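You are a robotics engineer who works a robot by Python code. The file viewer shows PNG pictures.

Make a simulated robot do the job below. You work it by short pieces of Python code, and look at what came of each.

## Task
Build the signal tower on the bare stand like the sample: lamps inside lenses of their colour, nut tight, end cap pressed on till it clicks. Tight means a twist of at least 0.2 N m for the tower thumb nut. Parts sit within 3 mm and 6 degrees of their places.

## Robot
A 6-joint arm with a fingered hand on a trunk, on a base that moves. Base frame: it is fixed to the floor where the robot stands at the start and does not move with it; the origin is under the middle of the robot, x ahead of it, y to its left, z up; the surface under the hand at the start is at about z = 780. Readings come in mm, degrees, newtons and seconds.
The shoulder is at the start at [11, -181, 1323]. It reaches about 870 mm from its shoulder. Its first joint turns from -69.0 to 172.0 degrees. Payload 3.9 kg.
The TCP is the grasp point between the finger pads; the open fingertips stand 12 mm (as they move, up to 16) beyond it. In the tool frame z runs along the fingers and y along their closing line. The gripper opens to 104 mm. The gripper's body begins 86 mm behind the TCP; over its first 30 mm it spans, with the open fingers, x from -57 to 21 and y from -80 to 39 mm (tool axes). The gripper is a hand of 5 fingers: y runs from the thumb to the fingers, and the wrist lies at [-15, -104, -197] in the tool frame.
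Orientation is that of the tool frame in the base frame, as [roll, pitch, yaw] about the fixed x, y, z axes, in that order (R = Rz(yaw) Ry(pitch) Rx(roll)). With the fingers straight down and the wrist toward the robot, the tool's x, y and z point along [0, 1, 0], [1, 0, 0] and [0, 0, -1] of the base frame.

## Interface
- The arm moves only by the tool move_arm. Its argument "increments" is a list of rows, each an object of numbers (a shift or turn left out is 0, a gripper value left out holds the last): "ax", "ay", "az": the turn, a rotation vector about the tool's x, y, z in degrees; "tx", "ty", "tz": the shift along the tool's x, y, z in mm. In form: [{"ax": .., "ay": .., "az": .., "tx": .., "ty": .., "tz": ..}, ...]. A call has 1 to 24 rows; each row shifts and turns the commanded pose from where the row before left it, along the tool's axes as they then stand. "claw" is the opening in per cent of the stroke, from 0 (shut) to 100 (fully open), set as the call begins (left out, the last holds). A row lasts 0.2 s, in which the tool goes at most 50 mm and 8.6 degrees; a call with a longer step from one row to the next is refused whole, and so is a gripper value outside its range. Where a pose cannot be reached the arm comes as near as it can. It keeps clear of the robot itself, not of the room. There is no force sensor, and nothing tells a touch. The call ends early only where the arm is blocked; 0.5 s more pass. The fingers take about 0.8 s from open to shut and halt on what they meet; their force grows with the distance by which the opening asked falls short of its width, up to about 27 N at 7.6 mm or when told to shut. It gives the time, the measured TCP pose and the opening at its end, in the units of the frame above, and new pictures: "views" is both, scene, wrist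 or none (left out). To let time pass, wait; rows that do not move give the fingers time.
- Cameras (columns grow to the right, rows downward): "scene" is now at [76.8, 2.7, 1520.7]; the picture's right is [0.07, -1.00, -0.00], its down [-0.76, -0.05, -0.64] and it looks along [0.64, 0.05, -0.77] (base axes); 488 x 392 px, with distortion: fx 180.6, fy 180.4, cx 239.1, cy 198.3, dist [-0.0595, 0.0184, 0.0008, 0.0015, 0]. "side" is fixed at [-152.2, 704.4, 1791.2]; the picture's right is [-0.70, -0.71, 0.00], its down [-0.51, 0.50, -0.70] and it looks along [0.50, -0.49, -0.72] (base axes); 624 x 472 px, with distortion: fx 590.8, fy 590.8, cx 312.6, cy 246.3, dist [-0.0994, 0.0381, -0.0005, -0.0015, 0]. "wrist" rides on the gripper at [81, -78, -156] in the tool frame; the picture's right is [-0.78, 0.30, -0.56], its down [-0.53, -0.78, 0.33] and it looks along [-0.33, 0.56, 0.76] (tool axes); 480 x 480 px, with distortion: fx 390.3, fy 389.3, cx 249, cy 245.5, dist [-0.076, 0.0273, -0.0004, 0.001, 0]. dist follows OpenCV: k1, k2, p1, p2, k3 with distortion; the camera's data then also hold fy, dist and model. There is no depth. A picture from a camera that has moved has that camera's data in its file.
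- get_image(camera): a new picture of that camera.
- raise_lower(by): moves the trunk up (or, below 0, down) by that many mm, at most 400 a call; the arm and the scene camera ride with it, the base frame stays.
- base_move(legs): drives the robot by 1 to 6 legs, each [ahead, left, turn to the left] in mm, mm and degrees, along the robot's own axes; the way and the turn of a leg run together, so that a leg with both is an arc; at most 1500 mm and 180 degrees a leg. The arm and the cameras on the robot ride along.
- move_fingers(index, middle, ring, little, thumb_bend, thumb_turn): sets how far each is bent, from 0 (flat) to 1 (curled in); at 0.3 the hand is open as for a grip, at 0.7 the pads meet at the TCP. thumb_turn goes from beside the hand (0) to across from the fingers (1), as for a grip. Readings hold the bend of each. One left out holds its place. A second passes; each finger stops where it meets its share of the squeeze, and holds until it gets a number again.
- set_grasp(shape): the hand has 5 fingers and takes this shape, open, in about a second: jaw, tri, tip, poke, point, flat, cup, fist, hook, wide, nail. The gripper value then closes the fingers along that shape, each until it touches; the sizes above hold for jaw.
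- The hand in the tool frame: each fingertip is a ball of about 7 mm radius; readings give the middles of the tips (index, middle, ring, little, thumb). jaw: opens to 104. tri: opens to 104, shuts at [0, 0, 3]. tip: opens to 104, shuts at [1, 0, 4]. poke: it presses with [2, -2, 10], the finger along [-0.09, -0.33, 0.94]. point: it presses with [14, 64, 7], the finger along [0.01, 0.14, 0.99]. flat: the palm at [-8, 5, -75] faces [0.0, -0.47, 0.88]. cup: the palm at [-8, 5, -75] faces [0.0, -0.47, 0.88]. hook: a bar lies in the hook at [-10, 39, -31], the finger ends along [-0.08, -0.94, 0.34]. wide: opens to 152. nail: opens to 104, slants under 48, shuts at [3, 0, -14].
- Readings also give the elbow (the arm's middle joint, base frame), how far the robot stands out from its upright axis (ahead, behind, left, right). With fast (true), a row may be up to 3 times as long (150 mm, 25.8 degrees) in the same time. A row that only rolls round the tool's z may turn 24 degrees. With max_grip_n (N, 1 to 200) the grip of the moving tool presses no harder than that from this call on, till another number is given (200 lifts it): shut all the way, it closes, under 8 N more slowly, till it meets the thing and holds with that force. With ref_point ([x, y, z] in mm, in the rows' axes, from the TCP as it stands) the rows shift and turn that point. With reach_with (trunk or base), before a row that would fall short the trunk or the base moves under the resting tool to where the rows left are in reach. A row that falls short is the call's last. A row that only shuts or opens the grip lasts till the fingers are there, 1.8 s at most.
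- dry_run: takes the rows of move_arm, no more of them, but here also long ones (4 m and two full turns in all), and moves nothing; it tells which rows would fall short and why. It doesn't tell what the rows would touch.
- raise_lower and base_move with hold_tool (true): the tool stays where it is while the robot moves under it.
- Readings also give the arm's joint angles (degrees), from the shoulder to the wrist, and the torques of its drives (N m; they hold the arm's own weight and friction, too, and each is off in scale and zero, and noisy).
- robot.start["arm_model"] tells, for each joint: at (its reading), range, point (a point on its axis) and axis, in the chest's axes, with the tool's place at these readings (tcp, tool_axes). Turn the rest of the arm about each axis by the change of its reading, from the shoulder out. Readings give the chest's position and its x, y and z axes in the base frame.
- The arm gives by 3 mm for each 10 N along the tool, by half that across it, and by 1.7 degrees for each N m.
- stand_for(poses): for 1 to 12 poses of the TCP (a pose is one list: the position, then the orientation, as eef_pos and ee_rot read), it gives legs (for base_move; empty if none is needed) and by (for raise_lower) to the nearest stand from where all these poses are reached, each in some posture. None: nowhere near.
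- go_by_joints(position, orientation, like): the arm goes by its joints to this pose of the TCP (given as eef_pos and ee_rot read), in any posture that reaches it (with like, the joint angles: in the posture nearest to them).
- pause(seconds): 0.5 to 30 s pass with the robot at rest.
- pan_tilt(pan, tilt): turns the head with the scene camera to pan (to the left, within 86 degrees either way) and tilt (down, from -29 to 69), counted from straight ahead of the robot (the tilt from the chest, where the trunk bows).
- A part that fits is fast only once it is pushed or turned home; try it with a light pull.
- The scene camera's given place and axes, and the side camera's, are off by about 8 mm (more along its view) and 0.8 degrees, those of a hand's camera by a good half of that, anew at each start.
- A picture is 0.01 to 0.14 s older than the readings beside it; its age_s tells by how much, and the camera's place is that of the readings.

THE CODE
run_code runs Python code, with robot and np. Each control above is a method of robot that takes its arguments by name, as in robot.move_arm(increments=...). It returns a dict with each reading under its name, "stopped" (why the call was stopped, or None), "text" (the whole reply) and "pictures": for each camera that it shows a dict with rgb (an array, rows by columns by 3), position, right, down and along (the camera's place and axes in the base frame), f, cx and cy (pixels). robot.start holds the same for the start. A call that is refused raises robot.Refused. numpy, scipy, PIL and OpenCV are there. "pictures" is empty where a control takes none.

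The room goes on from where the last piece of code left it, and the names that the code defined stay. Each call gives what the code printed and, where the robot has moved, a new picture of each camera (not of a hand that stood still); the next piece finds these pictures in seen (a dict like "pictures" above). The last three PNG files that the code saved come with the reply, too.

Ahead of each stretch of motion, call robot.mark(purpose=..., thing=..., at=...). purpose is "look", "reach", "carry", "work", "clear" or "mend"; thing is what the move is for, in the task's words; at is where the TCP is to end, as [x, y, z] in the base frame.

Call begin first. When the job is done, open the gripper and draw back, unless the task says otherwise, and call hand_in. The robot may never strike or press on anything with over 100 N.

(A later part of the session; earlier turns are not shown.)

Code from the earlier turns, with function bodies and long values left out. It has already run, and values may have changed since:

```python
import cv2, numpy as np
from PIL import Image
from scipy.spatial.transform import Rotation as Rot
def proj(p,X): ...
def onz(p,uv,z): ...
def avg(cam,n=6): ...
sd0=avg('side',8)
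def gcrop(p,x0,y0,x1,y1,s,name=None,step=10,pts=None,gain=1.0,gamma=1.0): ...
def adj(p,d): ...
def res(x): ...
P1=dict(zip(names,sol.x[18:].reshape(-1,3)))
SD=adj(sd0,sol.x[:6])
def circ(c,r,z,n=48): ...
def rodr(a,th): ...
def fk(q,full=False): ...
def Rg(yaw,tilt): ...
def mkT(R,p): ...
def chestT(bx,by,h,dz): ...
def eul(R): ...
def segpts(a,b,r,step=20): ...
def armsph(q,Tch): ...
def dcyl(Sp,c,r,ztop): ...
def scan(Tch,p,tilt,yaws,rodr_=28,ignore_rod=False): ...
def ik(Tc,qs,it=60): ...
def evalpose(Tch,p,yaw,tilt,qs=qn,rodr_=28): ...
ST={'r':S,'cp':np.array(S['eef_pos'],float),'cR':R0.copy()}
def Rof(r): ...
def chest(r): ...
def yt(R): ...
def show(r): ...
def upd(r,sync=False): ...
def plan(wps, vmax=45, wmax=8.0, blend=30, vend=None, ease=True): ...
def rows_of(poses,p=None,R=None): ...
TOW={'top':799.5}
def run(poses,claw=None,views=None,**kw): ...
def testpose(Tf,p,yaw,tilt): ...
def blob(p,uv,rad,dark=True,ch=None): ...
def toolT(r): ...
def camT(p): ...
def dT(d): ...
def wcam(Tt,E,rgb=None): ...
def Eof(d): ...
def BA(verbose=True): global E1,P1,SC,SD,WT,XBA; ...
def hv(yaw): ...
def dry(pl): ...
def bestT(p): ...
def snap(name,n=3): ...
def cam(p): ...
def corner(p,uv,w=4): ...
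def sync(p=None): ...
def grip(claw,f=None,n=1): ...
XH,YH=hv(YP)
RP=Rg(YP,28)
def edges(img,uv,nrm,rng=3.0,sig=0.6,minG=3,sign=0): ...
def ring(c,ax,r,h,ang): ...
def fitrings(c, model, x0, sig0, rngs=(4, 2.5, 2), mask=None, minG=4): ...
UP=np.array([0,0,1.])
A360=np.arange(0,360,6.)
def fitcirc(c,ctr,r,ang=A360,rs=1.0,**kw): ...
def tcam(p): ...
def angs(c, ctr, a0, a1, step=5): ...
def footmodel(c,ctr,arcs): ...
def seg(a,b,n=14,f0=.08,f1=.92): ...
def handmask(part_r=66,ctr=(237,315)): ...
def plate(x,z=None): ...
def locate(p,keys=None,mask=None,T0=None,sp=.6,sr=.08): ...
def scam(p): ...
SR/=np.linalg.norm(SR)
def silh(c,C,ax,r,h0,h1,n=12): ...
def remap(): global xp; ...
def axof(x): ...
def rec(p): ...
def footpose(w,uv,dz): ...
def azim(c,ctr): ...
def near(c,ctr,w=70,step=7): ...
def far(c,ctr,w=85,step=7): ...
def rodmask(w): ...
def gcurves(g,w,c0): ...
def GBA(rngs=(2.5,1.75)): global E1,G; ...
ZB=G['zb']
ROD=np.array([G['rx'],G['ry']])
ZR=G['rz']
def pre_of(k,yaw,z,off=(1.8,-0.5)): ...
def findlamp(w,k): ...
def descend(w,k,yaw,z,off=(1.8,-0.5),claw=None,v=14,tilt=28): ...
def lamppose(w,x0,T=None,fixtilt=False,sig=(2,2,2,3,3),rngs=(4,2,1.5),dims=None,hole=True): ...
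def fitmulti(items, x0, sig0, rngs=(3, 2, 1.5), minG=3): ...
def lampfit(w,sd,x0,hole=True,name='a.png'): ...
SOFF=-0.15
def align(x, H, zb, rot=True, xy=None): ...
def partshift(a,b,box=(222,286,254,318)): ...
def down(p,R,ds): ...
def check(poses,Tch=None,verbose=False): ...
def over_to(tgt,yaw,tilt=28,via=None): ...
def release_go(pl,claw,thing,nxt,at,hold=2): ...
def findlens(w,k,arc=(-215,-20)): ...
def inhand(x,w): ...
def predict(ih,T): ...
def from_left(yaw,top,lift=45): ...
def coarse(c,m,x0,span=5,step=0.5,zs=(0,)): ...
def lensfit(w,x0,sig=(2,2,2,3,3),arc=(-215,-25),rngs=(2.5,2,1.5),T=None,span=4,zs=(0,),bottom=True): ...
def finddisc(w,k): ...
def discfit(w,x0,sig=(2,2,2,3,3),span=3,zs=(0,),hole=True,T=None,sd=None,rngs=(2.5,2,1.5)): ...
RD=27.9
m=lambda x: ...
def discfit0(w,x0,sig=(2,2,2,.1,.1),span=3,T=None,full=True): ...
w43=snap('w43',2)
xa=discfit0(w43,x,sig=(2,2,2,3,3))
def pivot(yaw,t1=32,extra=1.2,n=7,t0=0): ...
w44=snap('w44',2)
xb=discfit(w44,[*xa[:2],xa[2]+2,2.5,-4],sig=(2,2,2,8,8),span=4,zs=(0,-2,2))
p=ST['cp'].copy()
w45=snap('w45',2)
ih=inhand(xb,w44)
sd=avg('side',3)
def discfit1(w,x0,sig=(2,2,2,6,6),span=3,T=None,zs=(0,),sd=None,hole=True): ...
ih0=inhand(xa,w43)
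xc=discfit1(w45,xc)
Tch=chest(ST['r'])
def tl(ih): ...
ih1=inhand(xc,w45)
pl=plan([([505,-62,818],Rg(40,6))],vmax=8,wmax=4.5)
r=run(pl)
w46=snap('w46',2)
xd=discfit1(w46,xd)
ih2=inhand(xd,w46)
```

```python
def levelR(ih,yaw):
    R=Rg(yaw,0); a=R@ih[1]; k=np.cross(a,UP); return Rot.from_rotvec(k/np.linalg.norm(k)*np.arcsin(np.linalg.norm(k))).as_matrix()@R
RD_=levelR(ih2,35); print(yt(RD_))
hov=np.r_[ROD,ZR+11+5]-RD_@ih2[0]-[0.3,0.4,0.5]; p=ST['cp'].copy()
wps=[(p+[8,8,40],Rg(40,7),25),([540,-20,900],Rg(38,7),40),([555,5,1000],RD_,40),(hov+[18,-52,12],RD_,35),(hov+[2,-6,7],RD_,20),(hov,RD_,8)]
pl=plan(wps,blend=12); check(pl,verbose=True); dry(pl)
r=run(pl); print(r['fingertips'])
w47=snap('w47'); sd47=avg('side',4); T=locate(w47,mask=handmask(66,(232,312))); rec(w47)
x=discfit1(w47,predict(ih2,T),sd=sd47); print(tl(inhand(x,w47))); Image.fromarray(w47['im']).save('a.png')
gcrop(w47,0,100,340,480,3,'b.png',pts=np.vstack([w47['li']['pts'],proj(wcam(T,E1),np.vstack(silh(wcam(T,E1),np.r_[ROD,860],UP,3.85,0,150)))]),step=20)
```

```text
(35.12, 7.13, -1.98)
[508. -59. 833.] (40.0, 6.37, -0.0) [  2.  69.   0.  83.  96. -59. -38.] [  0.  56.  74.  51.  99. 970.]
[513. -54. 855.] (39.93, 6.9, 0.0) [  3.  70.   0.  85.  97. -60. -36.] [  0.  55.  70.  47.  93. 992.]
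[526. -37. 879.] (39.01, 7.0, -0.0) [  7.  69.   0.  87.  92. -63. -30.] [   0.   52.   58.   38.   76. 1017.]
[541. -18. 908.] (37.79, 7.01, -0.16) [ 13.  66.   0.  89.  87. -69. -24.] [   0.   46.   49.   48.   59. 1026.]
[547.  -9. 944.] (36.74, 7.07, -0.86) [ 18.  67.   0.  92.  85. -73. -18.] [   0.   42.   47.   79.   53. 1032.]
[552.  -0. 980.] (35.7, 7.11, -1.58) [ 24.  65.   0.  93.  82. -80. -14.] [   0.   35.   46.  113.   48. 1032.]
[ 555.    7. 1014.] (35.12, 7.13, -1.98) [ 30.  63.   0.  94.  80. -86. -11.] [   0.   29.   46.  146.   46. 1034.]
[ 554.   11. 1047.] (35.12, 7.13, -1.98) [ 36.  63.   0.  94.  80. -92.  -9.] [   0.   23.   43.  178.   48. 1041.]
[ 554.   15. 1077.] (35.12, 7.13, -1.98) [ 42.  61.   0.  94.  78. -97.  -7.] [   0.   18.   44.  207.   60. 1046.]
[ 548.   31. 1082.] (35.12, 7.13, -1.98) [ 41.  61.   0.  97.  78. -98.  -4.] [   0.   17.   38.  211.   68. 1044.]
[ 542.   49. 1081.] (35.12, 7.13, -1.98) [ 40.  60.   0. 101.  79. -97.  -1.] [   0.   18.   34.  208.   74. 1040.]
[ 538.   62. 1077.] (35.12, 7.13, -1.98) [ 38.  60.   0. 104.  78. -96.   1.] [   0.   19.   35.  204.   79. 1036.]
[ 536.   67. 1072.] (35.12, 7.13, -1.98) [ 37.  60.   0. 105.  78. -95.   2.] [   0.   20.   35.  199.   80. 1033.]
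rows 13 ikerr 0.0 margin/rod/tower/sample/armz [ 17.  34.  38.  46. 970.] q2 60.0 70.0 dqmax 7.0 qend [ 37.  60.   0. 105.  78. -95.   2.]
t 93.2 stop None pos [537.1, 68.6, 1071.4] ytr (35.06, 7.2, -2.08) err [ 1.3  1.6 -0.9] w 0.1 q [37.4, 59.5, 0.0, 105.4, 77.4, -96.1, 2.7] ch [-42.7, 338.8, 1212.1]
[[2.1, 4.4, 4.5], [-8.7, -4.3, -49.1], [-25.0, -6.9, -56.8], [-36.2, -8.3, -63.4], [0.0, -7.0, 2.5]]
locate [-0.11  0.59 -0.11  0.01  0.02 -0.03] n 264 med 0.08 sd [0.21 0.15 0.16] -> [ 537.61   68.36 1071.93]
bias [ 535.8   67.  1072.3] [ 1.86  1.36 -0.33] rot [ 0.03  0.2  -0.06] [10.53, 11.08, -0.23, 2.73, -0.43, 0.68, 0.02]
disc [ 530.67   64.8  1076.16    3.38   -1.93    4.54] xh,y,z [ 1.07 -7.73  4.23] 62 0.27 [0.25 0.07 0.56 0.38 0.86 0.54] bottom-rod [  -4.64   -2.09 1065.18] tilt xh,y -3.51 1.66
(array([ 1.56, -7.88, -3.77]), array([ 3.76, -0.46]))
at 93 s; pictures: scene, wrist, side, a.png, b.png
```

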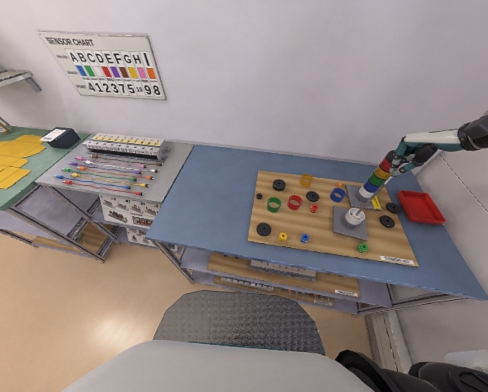

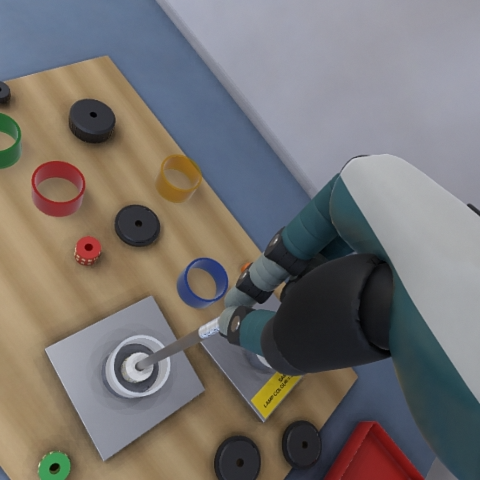

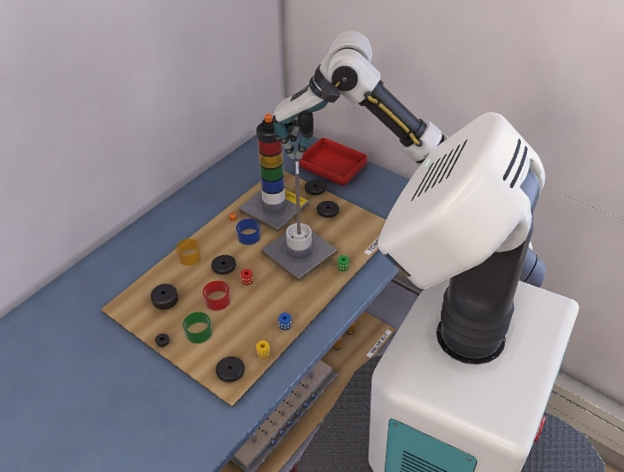

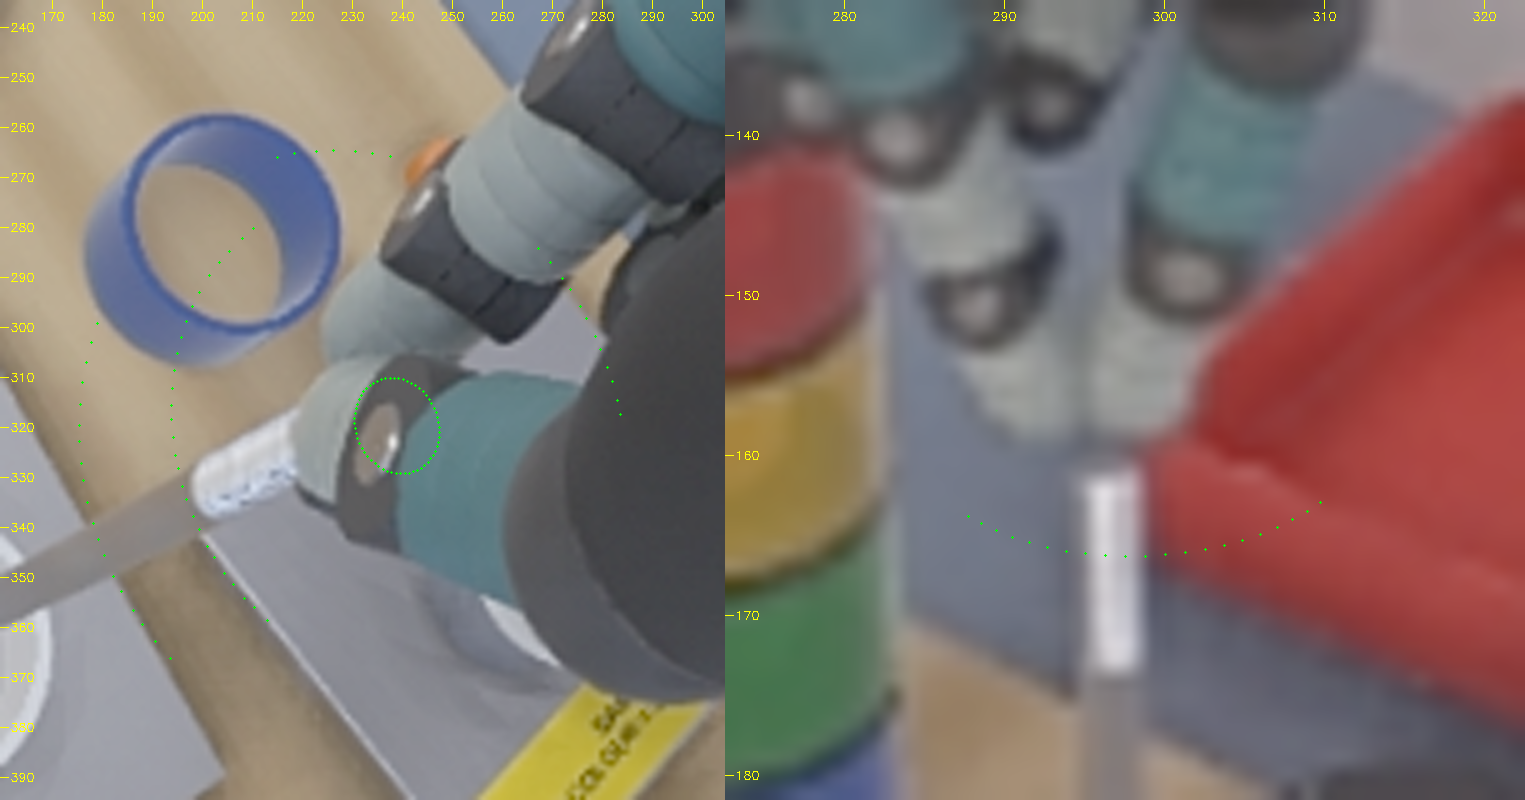

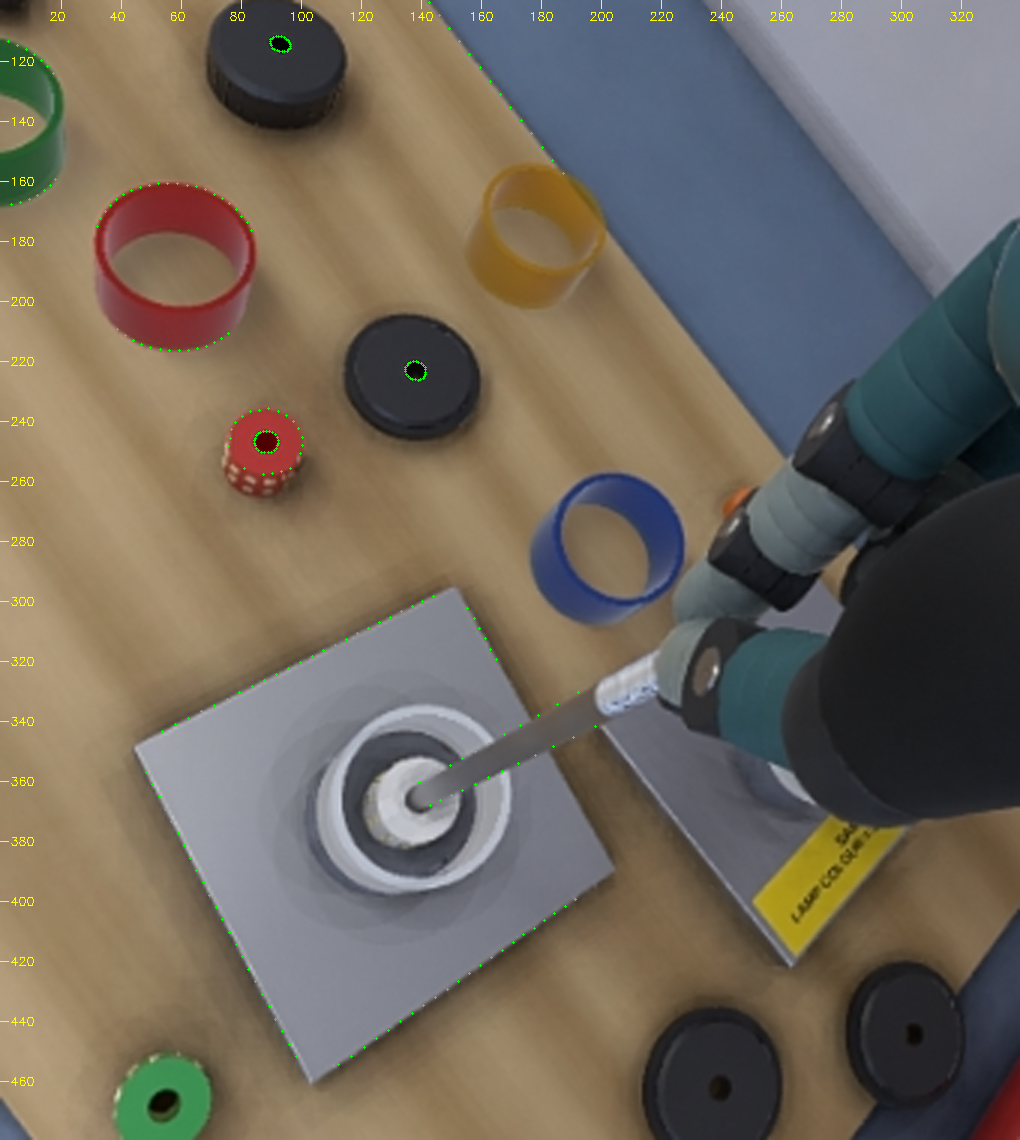

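```python
c=wcam(w47['TL'],E1,w47['rgb'])
for k,uv in (('d2',(239.3,462.3)),('d3',(304,444.3))):
    X=onz(c,uv,ZB+11); x,i=fitcirc(c,X,4.3,rngs=(2,1.5),minG=2); print(k,x.round(1),'was',P1[k].round(1)); P1[k][:2]=x[:2]
ctr=P1['lensB']; x,i=fitrings(c,lambda x:[ring(np.r_[x[:2],ctr[2]],UP,27.8,0,far(c,ctr,80)),ring(np.r_[x[:2],ctr[2]],UP,27.8,-32,near(c,ctr,50))],ctr[:2],[4,4],rngs=(2.5,1.5)); print('lensB',x,P1['lensB']); P1['lensB'][:2]=x
a=gcrop(sd47,220,100,400,290,5,gamma=.7); b=gcrop(sd0,220,100,400,290,5,gamma=.7); Image.fromarray(np.hstack([b,a])).save('a.png')
Tch=chest(ST['r']); 
for dz in (0,-50):
  Tc=Tch.copy(); Tc[2,3]+=dz; print('dz',dz)
  for k,z,ys in [('d2',800,range(-45,46,15)),('d3',800,range(-60,16,15)),('d1',800,range(-60,31,15)),('d4',800,range(15,91,15)),('lensB',830,range(-90,1,15)),('lensY',830,range(-60,16,15)),('lensG',830,range(-15,61,15))]:
    s=''
    for y in ys:
        e=evalpose(Tc,[*P1[k][:2],z],y,0)
        s+=' %d:'%y+('%s m%d r%d s%d'%(e[0][[1,3,5]].round().astype(int),e[1],e[2]+24,e[3]) if e else '-')
    print(k,s)
```

```text
d2 [589.9 -82.8   4.3] was [590.5 -84.4 799.3]
d3 [ 670.6 -119.3    3.9] was [488.6 -76.  799.3]
lensB [658.85150792 113.58659549] [658.62374227 113.02992311 820.34646635]
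dz 0
d2  -45:[ 35  74 -72] m42 r-16 s45 -30:[ 40  77 -66] m40 r5 s73 -15:[ 44  78 -60] m36 r21 s64 0:[ 47  76 -56] m32 r42 s51 15:[ 49  71 -58] m30 r59 s42 30:[ 49  62 -64] m30 r82 s38 45:[ 47  46 -75] m26 r109 s40
d3  -60:- -45:[ 31  29 -52] m8 r5 s-34 -30:[ 34  35 -51] m15 r27 s-6 -15:[ 36  34 -49] m14 r50 s22 0:- 15:-
d1  -60:[ -4  54 -85] m19 r108 s126 -45:[ -3  63 -79] m20 r110 s130 -30:[ -1  70 -75] m22 r113 s130 -15:[  2  76 -72] m24 r88 s127 0:[  5  79 -70] m28 r59 s129 15:[  9  80 -71] m32 r33 s133 30:[ 13  79 -73] m35 r11 s109
d4  15:[-38 113 -69] m-15 r276 s379 30:[-32 116 -78] m-9 r258 s383 45:[-26 116 -87] m-2 r229 s360 60:[-19 115 -95] m3 r203 s332 75:[ -14  113 -102] m8 r181 s307 90:[ -11  109 -108] m6 r167 s287
lensB  -90:[  6  19 -87] m-1 r67 s17 -75:[  6  40 -87] m20 r70 s18 -60:[  8  53 -83] m30 r69 s19 -45:[  9  62 -79] m32 r47 s25 -30:[ 12  69 -75] m35 r18 s23 -15:[ 16  73 -72] m38 r-8 s20 0:[ 19  75 -70] m42 r-25 s22
lensY  -60:- -45:[ -4  27 -69] m7 r190 s157 -30:[ -2  41 -66] m20 r168 s156 -15:[  0  49 -64] m22 r139 s159 0:[  2  54 -63] m25 r112 s149 15:[  5  54 -64] m28 r93 s122
lensG  -15:[-26  89 -76] m-3 r234 s308 0:[-24  94 -76] m0 r235 s307 15:[-20  98 -78] m3 r207 s310 30:[-15 100 -83] m7 r180 s291 45:[-10  99 -88] m12 r155 s264 60:[ -6  97 -93] m17 r136 s238
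dz -50
d2  -45:[ 39  81 -80] m35 r-17 s45 -30:[ 44  84 -72] m36 r7 s73 -15:[ 49  85 -65] m31 r21 s64 0:[ 53  83 -61] m27 r42 s51 15:[ 55  78 -61] m25 r62 s42 30:[ 54  70 -68] m26 r81 s38 45:[ 51  57 -78] m28 r104 s40
d3  -60:[ 30  31 -65] m11 r-12 s-33 -45:[ 33  42 -63] m22 r9 s-34 -30:[ 36  47 -61] m27 r30 s-6 -15:[ 39  47 -59] m26 r46 s22 0:[ 41  40 -59] m20 r75 s37 15:-
d1  -60:[ -4  61 -91] m18 r108 s126 -45:[ -3  69 -86] m19 r110 s130 -30:[ -1  76 -82] m21 r113 s130 -15:[  2  82 -80] m24 r87 s127 0:[  6  85 -79] m28 r59 s129 15:[ 10  86 -79] m32 r33 s133 30:[ 14  84 -80] m34 r12 s109
d4  15:[-43 118 -76] m-20 r276 s379 30:[-36 120 -86] m-13 r258 s383 45:[-29 121 -95] m-5 r229 s360 60:[ -22  120 -103] m1 r202 s332 75:[ -16  118 -110] m4 r181 s306 90:[ -12  114 -116] m-1 r167 s286
lensB  -90:[  6  31 -96] m11 r67 s17 -75:[  7  47 -94] m21 r70 s18 -60:[  8  59 -90] m25 r69 s19 -45:[ 10  67 -86] m29 r46 s25 -30:[ 13  74 -82] m32 r18 s23 -15:[ 16  78 -80] m35 r-8 s20 0:[ 20  80 -78] m36 r-25 s22
lensY  -60:[ -5  14 -77] m-5 r186 s160 -45:[ -4  37 -77] m16 r190 s157 -30:[ -2  48 -74] m20 r167 s156 -15:[  0  56 -72] m22 r138 s159 0:[  2  60 -71] m25 r112 s149 15:[  5  61 -72] m28 r93 s121
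lensG  -15:[-28  94 -82] m-5 r234 s308 0:[-26  99 -83] m-2 r235 s307 15:[-22 102 -86] m1 r207 s310 30:[-16 104 -91] m6 r180 s291 45:[-11 103 -96] m11 r155 s263 60:[  -6  101 -100] m14 r136 s238
at 93 s; pictures: a.png
```

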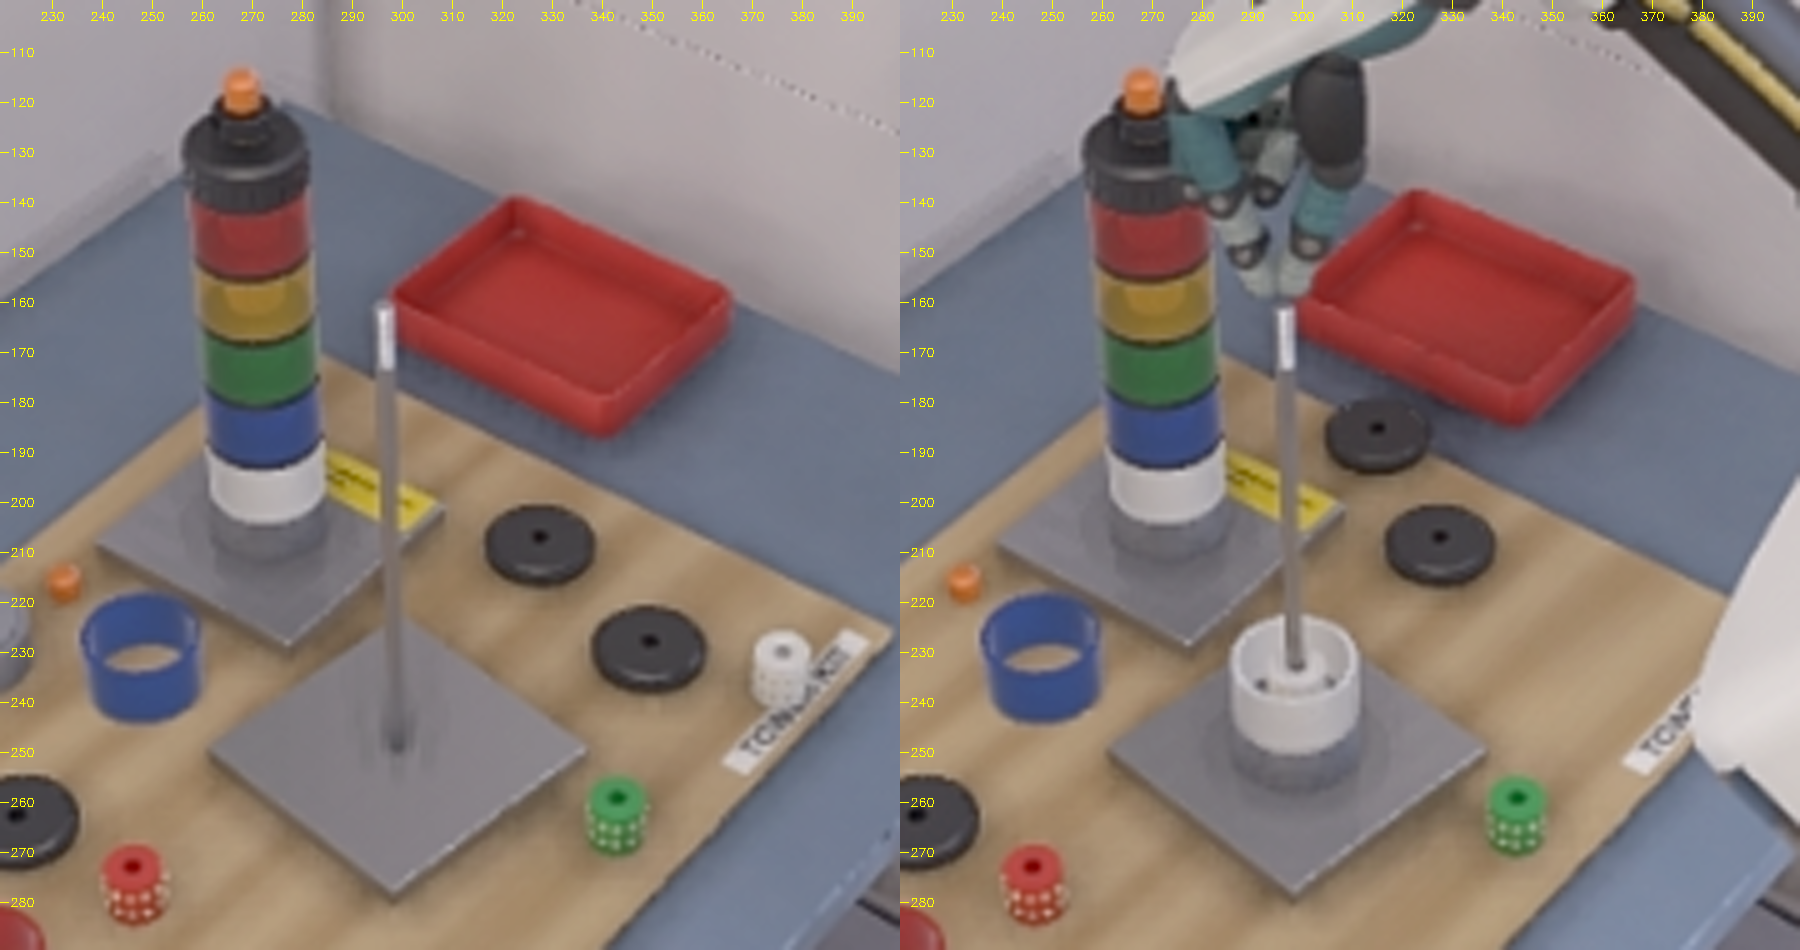

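```python
LW=np.array([512.,-68.])
robot.mark(purpose='mend',thing='white lens, to take it off and seat its disc on the board',at=[534.3,64.6,850])
r=robot.set_grasp(shape='tri'); upd(r)
g=np.array([534.3,64.6,850.0])
pl=plan([(np.r_[g[:2],1045],Rg(32,20),25),(np.r_[g[:2],1005],RP,35),(g+[0,0,25],RP,42),(g,RP,15)],blend=10); check(pl,verbose=True); dry(pl)
r=run(pl,claw=72); print(r['fingertips'])
w48=snap('w48',2); T=locate(w48,mask=handmask(72,(237,310))); rec(w48); x=lensfit(w48,[*ROD,858.2,0,0],span=2,bottom=False); Image.fromarray(w48['im']).save('a.png')
d=x[:3]-T[:3,3]; print(d@XH,d@YH,d[2])
```

```text
t 94.1 stop None pos [537.0, 68.7, 1071.2] ytr (35.06, 7.2, -2.08) err [ 1.2  1.7 -1.1] w 95.4 q [37.4, 59.4, 0.0, 105.4, 77.4, -96.1, 2.7] ch [-42.7, 338.8, 1212.1]
[ 535.   66. 1066.] (34.4, 10.26, -1.43) [ 34.  63.   0. 104.  82. -91.   3.] [   0.   24.   34.  193.   75. 1041.]
[ 535.   65. 1051.] (32.76, 17.03, -0.39) [ 30.  66.   0. 101.  89. -85.   3.] [   0.   30.   33.  178.   69. 1048.]
[ 534.   65. 1024.] (30.96, 24.16, 0.03) [ 26.  67.   0.  97.  95. -80.   2.] [   0.   35.   30.  151.   58. 1046.]
[534.  65. 988.] (30.0, 28.0, 0.0) [ 22.  65.   0.  94.  97. -77.  -0.] [   0.   38.   16.  114.   56. 1032.]
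[534.  65. 948.] (30.0, 28.0, 0.0) [ 19.  62.   0.  92.  94. -74.  -4.] [   0.   41.   16.   74.   56. 1012.]
[534.  65. 907.] (30.0, 28.0, 0.0) [ 18.  58.   0.  89.  92. -73.  -8.] [  0.  42.  16.  35.  56. 989.]
[534.  65. 878.] (30.0, 28.0, 0.0) [ 17.  55.   0.  86.  89. -73. -11.] [  0.  42.  16.  12.  56. 973.]
[534.  65. 863.] (30.0, 28.0, 0.0) [ 17.  54.   0.  85.  88. -72. -12.] [  0.  43.  16.   8.  56. 964.]
[534.  65. 850.] (30.0, 28.0, 0.0) [ 17.  52.   0.  83.  87. -72. -14.] [  0.  43.  16.   8.  56. 957.]
rows 9 ikerr 0.0 margin/rod/tower/sample/armz [ 24.  16.   8.  56. 957.] q2 52.0 67.0 dqmax 7.0 qend [ 17.  52.   0.  83.  87. -72. -14.]
t 96.5 stop None pos [534.5, 64.7, 849.4] ytr (29.75, 27.8, -0.09) err [ 0.2  0.1 -0.6] w 74.1 q [16.4, 52.6, 0.0, 84.6, 87.1, -71.8, -12.8] ch [-42.8, 338.6, 1212.1]
[[9.3, 43.5, 4.6], [-9.3, 43.8, 4.2], [-25.3, -6.9, -54.6], [-36.2, -8.2, -61.5], [-0.1, -46.0, 3.6]]
locate [-0.31  0.09  0.03  0.06  0.08 -0.08] n 231 med 0.08 sd [0.05 0.04 0.09] -> [534.47  64.55 849.24]
bias [534.3  64.6 850. ] [ 0.17 -0.05 -0.76] rot [-0.08  0.04 -0.14] [9.0, 14.16, -0.44, 4.56, -0.12, 0.54, -0.01]
lens [ 5.3468e+02  6.7450e+01  8.5788e+02 -2.0000e-02  5.0000e-02] rel [0.2  2.89 8.64] 80 0.08 [0.11 0.12 0.33 0.31 0.25] bottom-rod [3.0000e-02 1.6000e-01 8.2588e+02] tilt xh,y 0.05 0.01
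2.403994053395643 1.6234745574695753 8.638028793313993
at 96 s; pictures: scene, wrist, side, a.png
```

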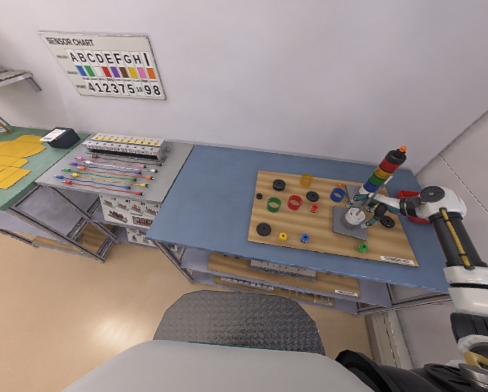

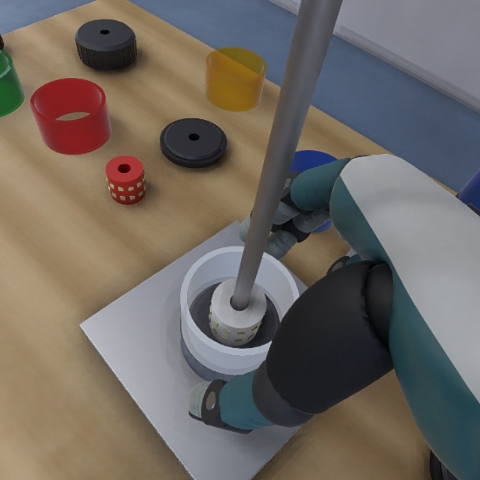

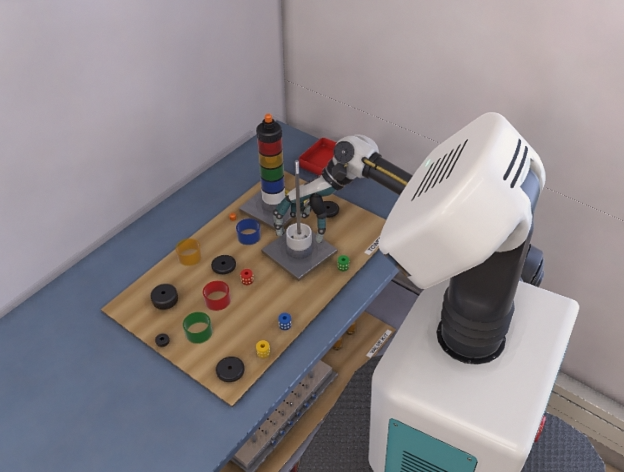

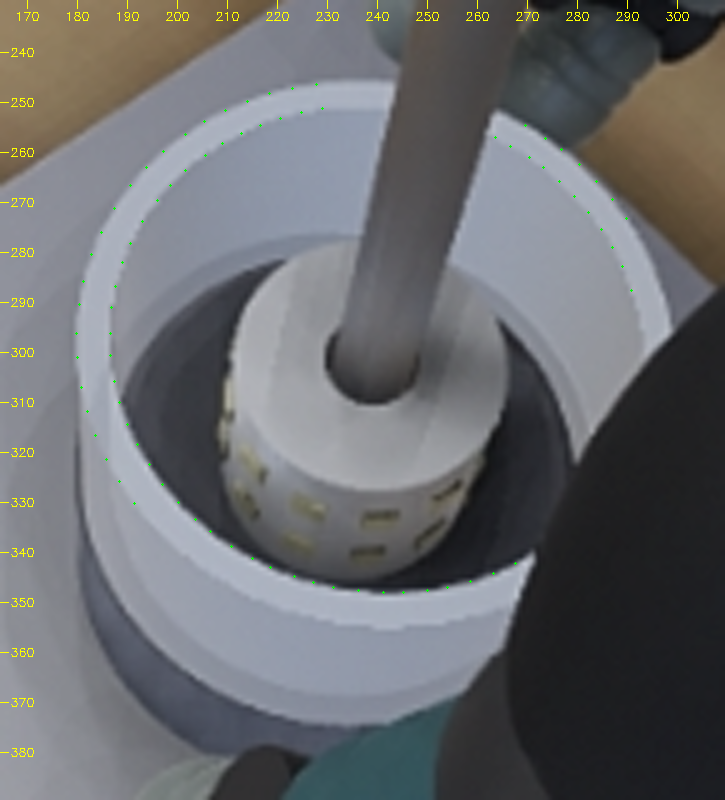

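```python
run([(ST['cp']+0.6*XH+1.2*YH,RP)]); r=grip(0,5)
w49=snap('w49',2); T=locate(w49,mask=handmask(72,(237,310))); x=lensfit(w49,x,span=2,bottom=False); ih=inhand(x,w49); rel=x[:3]-T[:3,3]
p=ST['cp'].copy(); dst=np.r_[LW,ZB+32+0.2]-rel
wps=[(p+[0,0,30],RP,15),(np.r_[p[:2],1092],RP,42),([546,8,1094],RP,35),([535,-30,950],RP,45),(dst+[0,0,35],RP,40),(dst+[0,0,5],RP,15)]
pl=plan(wps,blend=8); check(pl,verbose=False); dry(pl); print(np.array([q[0] for q in pl]).round())
r=run(pl); print(r['fingertips'])
w50=snap('w50',2); x=lensfit(w50,predict(ih,w50['T']),span=2); Image.fromarray(w50['im']).save('a.png')
```

```text
t 97.0 stop None pos [536.3, 64.7, 849.1] ytr (29.94, 27.7, -0.27) err [ 1.3 -1.  -0.9] w 74.1 q [16.9, 52.2, 0.0, 84.2, 86.5, -72.2, -12.8] ch [-42.8, 338.7, 1212.1]
t 98.7 stop None pos [536.4, 64.8, 849.2] ytr (29.84, 27.7, -0.27) err [ 1.4 -0.9 -0.8] w 50.4 q [16.9, 52.2, 0.0, 84.3, 86.6, -72.2, -12.8] ch [-42.8, 338.6, 1212.1]
[0.51, 0.52, 0.98, 0.99, 0.5, 1.0] [[8.6, 32.2, 3.8], [-9.3, 30.5, 3.7], [-24.2, -7.8, -61.1], [-36.6, -8.2, -65.8], [0.8, -33.6, 3.0]]
locate [ 0.2  -0.15  0.01 -0.05  0.12 -0.1 ] n 228 med 0.08 sd [0.05 0.04 0.09] -> [536.19  64.98 849.42]
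lens [5.3476e+02 6.7830e+01 8.5826e+02 2.6000e-01 3.3000e-01] rel [-1.43  2.85  8.84] 81 0.08 [0.1  0.11 0.31 0.31 0.24] bottom-rod [-4.0000e-02  3.9000e-01  8.2626e+02] tilt xh,y 0.15 0.39
rows 18 ikerr 0.0 margin/rod/tower/sample/armz [ 20.  16.   9.  52. 920.] q2 52.0 68.0 dqmax 8.0 qend [ 26.  56.   0.  51.  94. -81. -41.]
[[ 535.   66.  863.]
 [ 535.   66.  878.]
 [ 535.   66.  901.]
 [ 535.   66.  941.]
 [ 535.   66.  982.]
 [ 535.   66. 1024.]
 [ 535.   66. 1065.]
 [ 538.   52. 1092.]
 [ 544.   18. 1094.]
 [ 544.   -0. 1063.]
 [ 540.  -11. 1020.]
 [ 537.  -23.  978.]
 [ 532.  -35.  938.]
 [ 525.  -49.  902.]
 [ 518.  -63.  866.]
 [ 514.  -70.  845.]
 [ 513.  -71.  830.]
 [ 513.  -71.  817.]]
t 103.2 stop None pos [514.7, -70.7, 815.1] ytr (29.94, 27.7, -0.27) err [ 1.3  0.2 -1.6] w 49.7 q [24.2, 56.9, 0.0, 54.1, 95.4, -80.0, -39.4] ch [-43.3, 337.8, 1211.9]
[[8.4, 31.1, 4.0], [-9.3, 30.5, 3.7], [-24.9, -5.4, -63.9], [-36.2, -5.9, -70.5], [0.8, -33.6, 3.0]]
lens [ 5.1228e+02 -6.7680e+01  8.2483e+02 -6.1000e-01  8.9000e-01] rel [-1.72  3.03  8.51] 108 0.05 [0.05 0.05 0.14 0.08 0.09] bottom-rod [ -22.04 -135.43  792.83] tilt xh,y 1.07 -0.08
at 103 s; pictures: scene, wrist, side, a.png
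```

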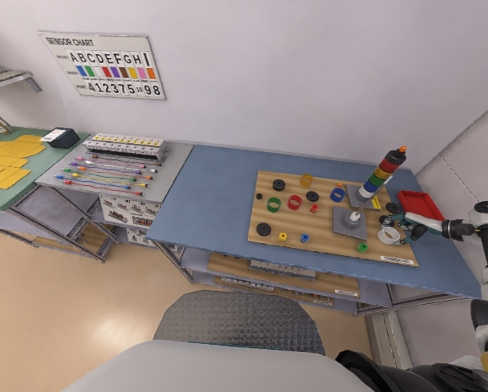

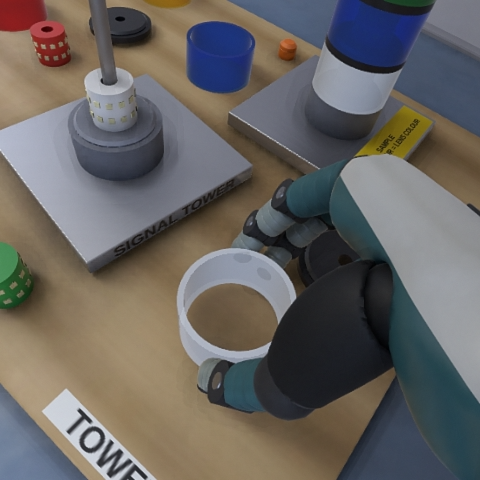

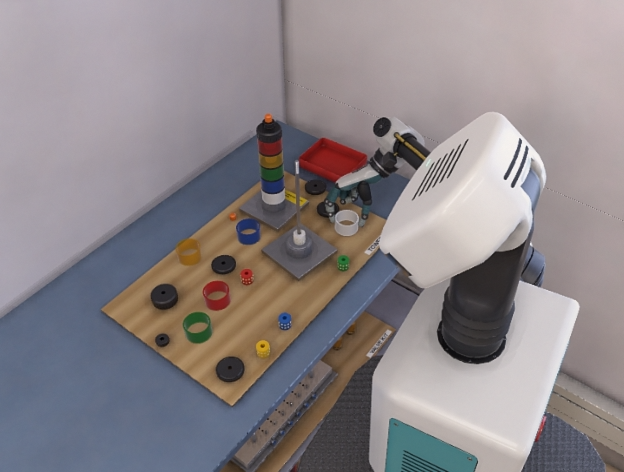

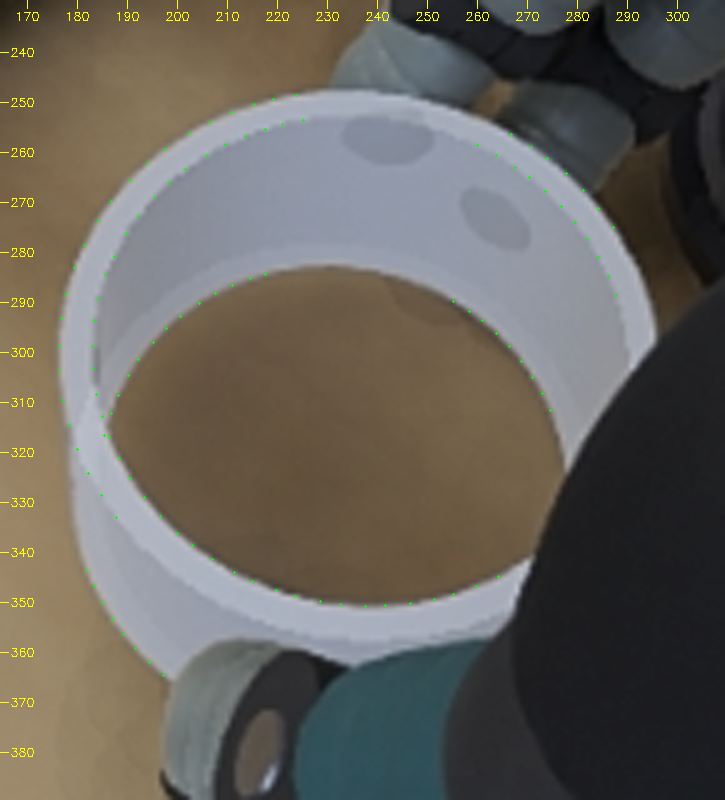

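```python
Tch=chest(ST['r'])
SPL=np.array([[638.2,-65.2],[759.6,-46.2],[740.6,75.2],[619.2,56.2]])
def dpoly(q,Pg):
    return -cv2.pointPolygonTest(Pg.astype(np.float32),(float(q[0]),float(q[1])),True)
STP=np.array([[473,5.5],[596.5,5.3],[596.5,128.7],[473,129]])
def tipclear(c,yaw,obst,open_=44,tilt=0):
    xh,yh=hv(yaw); k=np.cos(np.radians(tilt)); out=[]
    for a,b,r in ((9*k,open_,7.5),(-9*k,open_,7.5),(0,-open_-2,9)):
        q=np.array(c[:2])+a*xh[:2]+b*yh[:2]; out.append(round(min([dpoly(q,SPL),dpoly(q,STP)]+[np.linalg.norm(q-o[:2])-o[2] for o in obst])-r))
    return out
ob=[np.r_[LW,28],np.r_[P1['d3'][:2],28]]
for y in (45,52,60,68,75):
    e=evalpose(Tch,[*P1['d2'][:2],800],y,0); e2=evalpose(Tch,[*LW,832],y,0)
    print(y,tipclear(P1['d2'],y,ob),e and (e[0].round(),np.round(e[1:4])),e2 and (e2[0].round(),np.round(e2[1:4])))
```

```text
45 [13, 2, 29] (array([ 39.,  47.,   0.,  46.,  69., -75., -64.]), array([26., 85., 41.])) (array([ -0.,  70.,   0.,  84.,  95., -56., -44.]), array([ 10.,  52., 101.]))
52 [17, 5, 34] (array([ 49.,  45.,   0.,  32.,  65., -79., -78.]), array([12., 91., 40.])) (array([  6.,  66.,   0.,  80.,  95., -64., -53.]), array([ 14.,  48., 104.]))
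60 [22, 8, 40] None (array([ 12.,  63.,   0.,  75.,  94., -74., -63.]), array([ 17.,  45., 105.]))
68 [28, 13, 47] None (array([ 19.,  59.,   0.,  70.,  91., -83., -72.]), array([ 21.,  44., 103.]))
75 [33, 17, 52] None (array([ 25.,  56.,   0.,  65.,  87., -90., -79.]), array([ 24.,  44., 101.]))
at 103 s; pictures: none, as the robot has not moved
```

```python
p=ST['cp'].copy(); run([(p-[0,0,2.5],RP),(p-[0,0,4.3],RP)])
robot.mark(purpose='clear',thing='white lens',at=[float(v) for v in ST['cp']]); grip(70)
w51=snap('w51',2); x=lensfit(w51,[*x[:2],ZB+32,0,0],span=3); P1['lensW']=np.r_[x[:2],ZB+32]; TOW['top']=829.3
YD=47; RD0=Rg(YD,0); p=ST['cp'].copy(); tgt=pre_of('d2',YD,822,(0,-0.3))
pl=plan([(p+[0,0,34],Rg(31,26),18),(tgt+[-15,3,25],Rg(44,5)),(tgt,RD0,15)],blend=12); check(pl,verbose=True); dry(pl); check([(tgt-[0,0,23],RD0)])
robot.mark(purpose='reach',thing='black divider disc',at=[float(v) for v in tgt-[0,0,22]])
run(pl[:3]); r=run(pl[3:],claw=61); print(r['fingertips'])
w52=snap('w52'); x=discfit0(w52,[*P1['d2'],0,0],span=4); gcrop(w52,120,170,380,440,4,'a.png',gamma=.7)
```

```text
t 104.0 stop None pos [513.4, -72.2, 812.8] ytr (29.85, 27.7, -0.09) err [-0.  -1.3  0.4] w 49.7 q [24.6, 56.5, 0.0, 53.1, 95.0, -80.2, -40.1] ch [-43.3, 337.8, 1211.9]
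t 105.3 stop None pos [513.4, -72.2, 813.0] ytr (29.85, 27.7, -0.09) err [-0.  -1.3  0.6] w 75.9 q [24.6, 56.5, 0.0, 53.2, 95.0, -80.2, -40.1] ch [-43.3, 337.9, 1211.9]
[0.42, 0.42, 0.96, 0.97, 0.41, 0.99] [[9.5, 44.4, 3.7], [-9.3, 43.2, 4.1], [-24.8, -8.0, -56.5], [-36.4, -7.8, -63.0], [-0.5, -44.3, 3.3]]
lens [ 5.1193e+02 -6.8810e+01  8.2021e+02 -0.0000e+00  8.0000e-02] rel [-1.75  3.35  7.04] 109 0.06 [0.05 0.06 0.14 0.08 0.09] bottom-rod [ -22.73 -136.12  788.21] tilt xh,y 0.07 0.04
[513. -71. 826.] (30.39, 27.22, 0.0) [ 24.  57.   0.  55.  96. -80. -40.] [  0.  35.  94.  70.  97. 931.]
[514. -71. 842.] (31.07, 25.94, 0.04) [ 22.  60.   0.  59.  97. -80. -37.] [  0.  35.  94.  71.  96. 950.]
[526. -73. 847.] (33.7, 21.63, 0.39) [ 25.  59.   0.  59.  93. -80. -40.] [  0.  35.  96.  74.  87. 962.]
[544. -75. 847.] (37.53, 15.45, 0.6) [ 29.  56.   0.  58.  86. -81. -45.] [  0.  34. 101.  79.  73. 971.]
[563. -78. 847.] (41.37, 9.26, 0.39) [ 33.  53.   0.  57.  79. -81. -50.] [  0.  34. 108.  86.  59. 979.]
[576. -80. 843.] (44.24, 4.6, 0.06) [ 36.  51.   0.  55.  75. -80. -55.] [  0.  35. 115.  92.  49. 979.]
[584. -81. 832.] (45.78, 2.03, 0.03) [ 37.  50.   0.  52.  72. -79. -60.] [  0.  36. 113.  95.  44. 969.]
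[590. -83. 822.] (47.0, -0.0, 0.0) [ 39.  48.   0.  49.  70. -78. -64.] [  0.  37. 111.  99.  40. 960.]
rows 8 ikerr 0.0 margin/rod/tower/sample/armz [ 34.  94.  70.  40. 931.] q2 48.0 60.0 dqmax 7.0 qend [ 39.  48.   0.  49.  70. -78. -64.]
rows 1 ikerr 0.0 margin/rod/tower/sample/armz [ 33. 114.  96.  40. 936.] q2 46.0 56.0 dqmax 28.0 qend [ 41.  46.   0.  43.  68. -76. -68.]
t 107.1 stop None pos [526.8, -71.8, 849.1] ytr (33.79, 21.4, 0.28) err [0.5 0.9 2.6] w 75.4 q [23.4, 59.5, 0.0, 61.7, 93.6, -79.5, -38.3] ch [-43.3, 337.9, 1211.9]
t 109.1 stop None pos [590.8, -82.2, 821.9] ytr (47.1, -0.2, -0.1) err [ 0.7  0.4 -0.1] w 65.0 q [36.7, 49.0, 0.0, 52.8, 71.1, -77.4, -61.6] ch [-42.9, 338.2, 1211.9]
[[9.5, 39.0, 4.5], [-8.4, 39.3, 5.0], [-25.2, -7.1, -54.9], [-37.0, -8.7, -61.9], [0.4, -38.8, 3.1]]
disc [ 5.9048e+02 -8.3000e+01  7.9842e+02 -1.0000e-02 -1.0000e-02] xh,y,z [ -0.36  -0.64 -23.35] 107 0.09 [0.12 0.04 0.21 0.09 0.1 ]
at 109 s; pictures: scene, wrist, side, a.png
```

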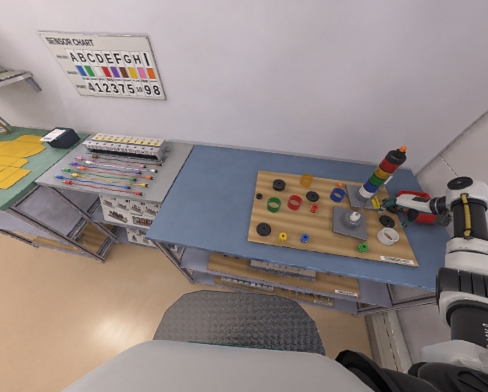

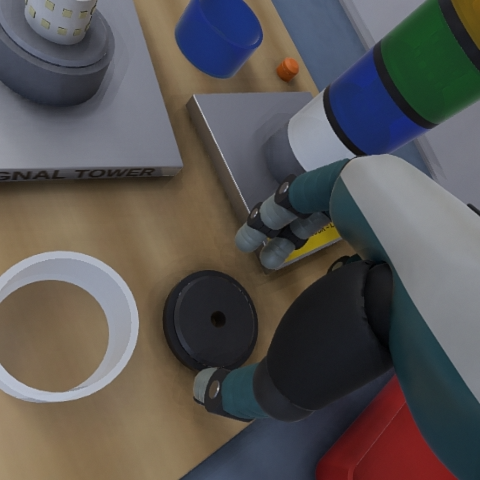

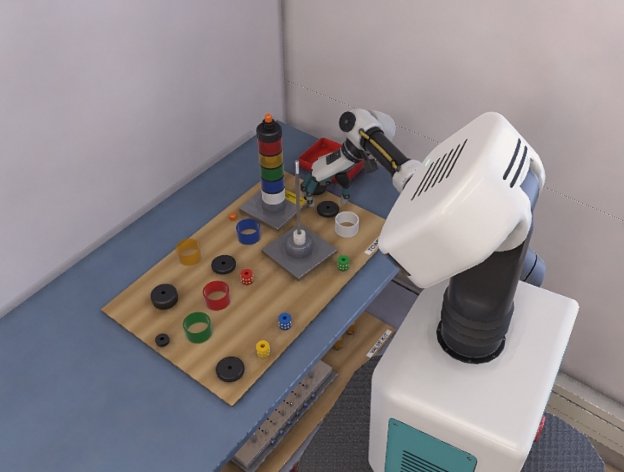

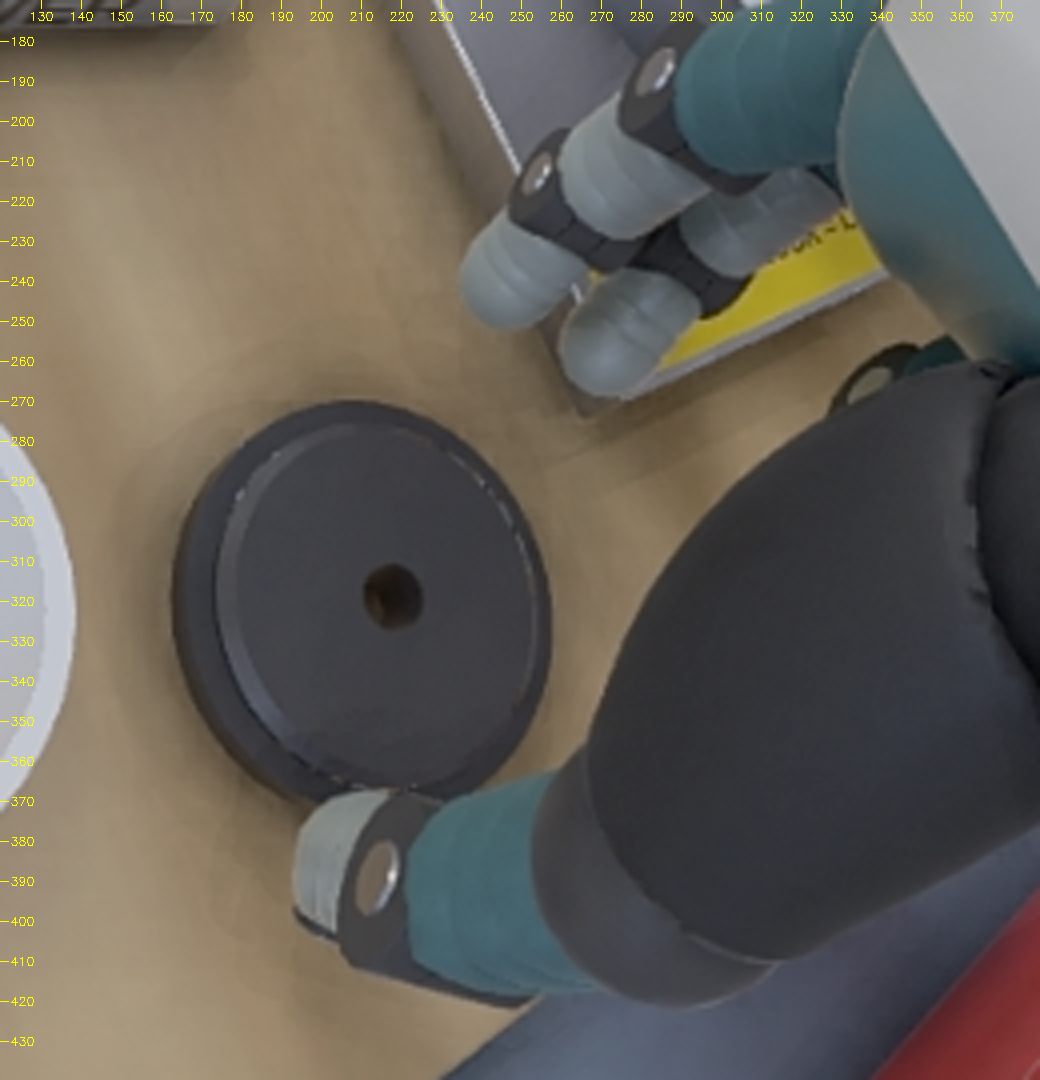

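```python
def Rr(yaw,tilt,roll):
    xh,yh=hv(yaw); return Rot.from_rotvec(-xh*np.radians(roll)).as_matrix()@Rg(yaw,tilt)
def disc_down(w,x,yaw,ztop,R,rows,off=(0.2,1.2)):
    xh,yh=hv(yaw); d=x[:3]-w['T'][:3,3]; p=ST['cp']+(d@xh-off[0])*xh+(d@yh-off[1])*yh+[0,0,d[2]-ztop]
    H=ST['cp'][2]-p[2]; r=run([(p+[0,0,H*f],R) for f in rows]); print(r['fingertips'],r['joint torques']); return r
RD0=Rr(YD,0,0.7); print(yt(RD0))
disc_down(w52,x,YD,-2.5,RD0,(.8,.5,.2,.05,0))
w53=snap('w53',2); x=discfit0(w53,x)
disc_down(w53,x,YD,-0.3,RD0,(.3,0))
w54=snap('w54',2); x=discfit0(w54,x)
partshift(w53,w54,(190,362,230,410)); partshift(w53,w54,(232,222,270,256)); partshift(w53,w54,(262,236,294,268))
Image.fromarray(np.hstack([w53['im'],w54['im']])).save('a.png')
```

```text
(47.0, 0.0, 0.7)
t 110.4 stop None pos [588.8, -84.9, 801.8] ytr (47.1, 0.1, 0.7) err [-0.5 -0.6  0.6] w 65.0 q [39.0, 47.5, 0.0, 46.5, 70.6, -76.1, -66.4] ch [-42.9, 338.2, 1211.9]
[[9.5, 39.0, 4.5], [-8.4, 39.3, 5.0], [-25.2, -7.1, -54.9], [-37.0, -8.7, -61.9], [0.4, -38.8, 3.1]] [11.41, 13.74, -0.27, 5.34, 0.04, 0.25, 0.05]
disc [ 5.8871e+02 -8.2810e+01  7.9867e+02 -2.0000e-02  1.0000e-02] xh,y,z [ 1.14  1.11 -3.51] 105 0.09 [0.12 0.04 0.18 0.09 0.1 ]
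t 111.0 stop None pos [589.1, -85.0, 799.3] ytr (47.0, -0.1, 0.4) err [ 0.6 -1.3  1.4] w 65.5 q [38.6, 47.4, 0.0, 46.7, 70.6, -75.8, -66.3] ch [-43.2, 338.3, 1211.9]
[[9.5, 39.0, 4.5], [-8.4, 39.3, 5.0], [-25.2, -7.1, -54.9], [-37.0, -8.7, -61.9], [0.3, -40.2, 3.0]] [11.41, 11.91, -0.38, 4.57, -0.02, 0.22, -0.07]
disc [ 5.8938e+02 -8.3690e+01  7.9814e+02 -5.0000e-02 -1.0000e-02] xh,y,z [ 0.    0.93 -1.59] 105 0.1 [0.13 0.04 0.19 0.09 0.1 ]
shift px [-0.01  0.82] 0.979
shift px [ 0.08 -0.02] 0.994
shift px [ 0.08 -0.12] 0.985
at 111 s; pictures: scene, wrist, side, a.png
```

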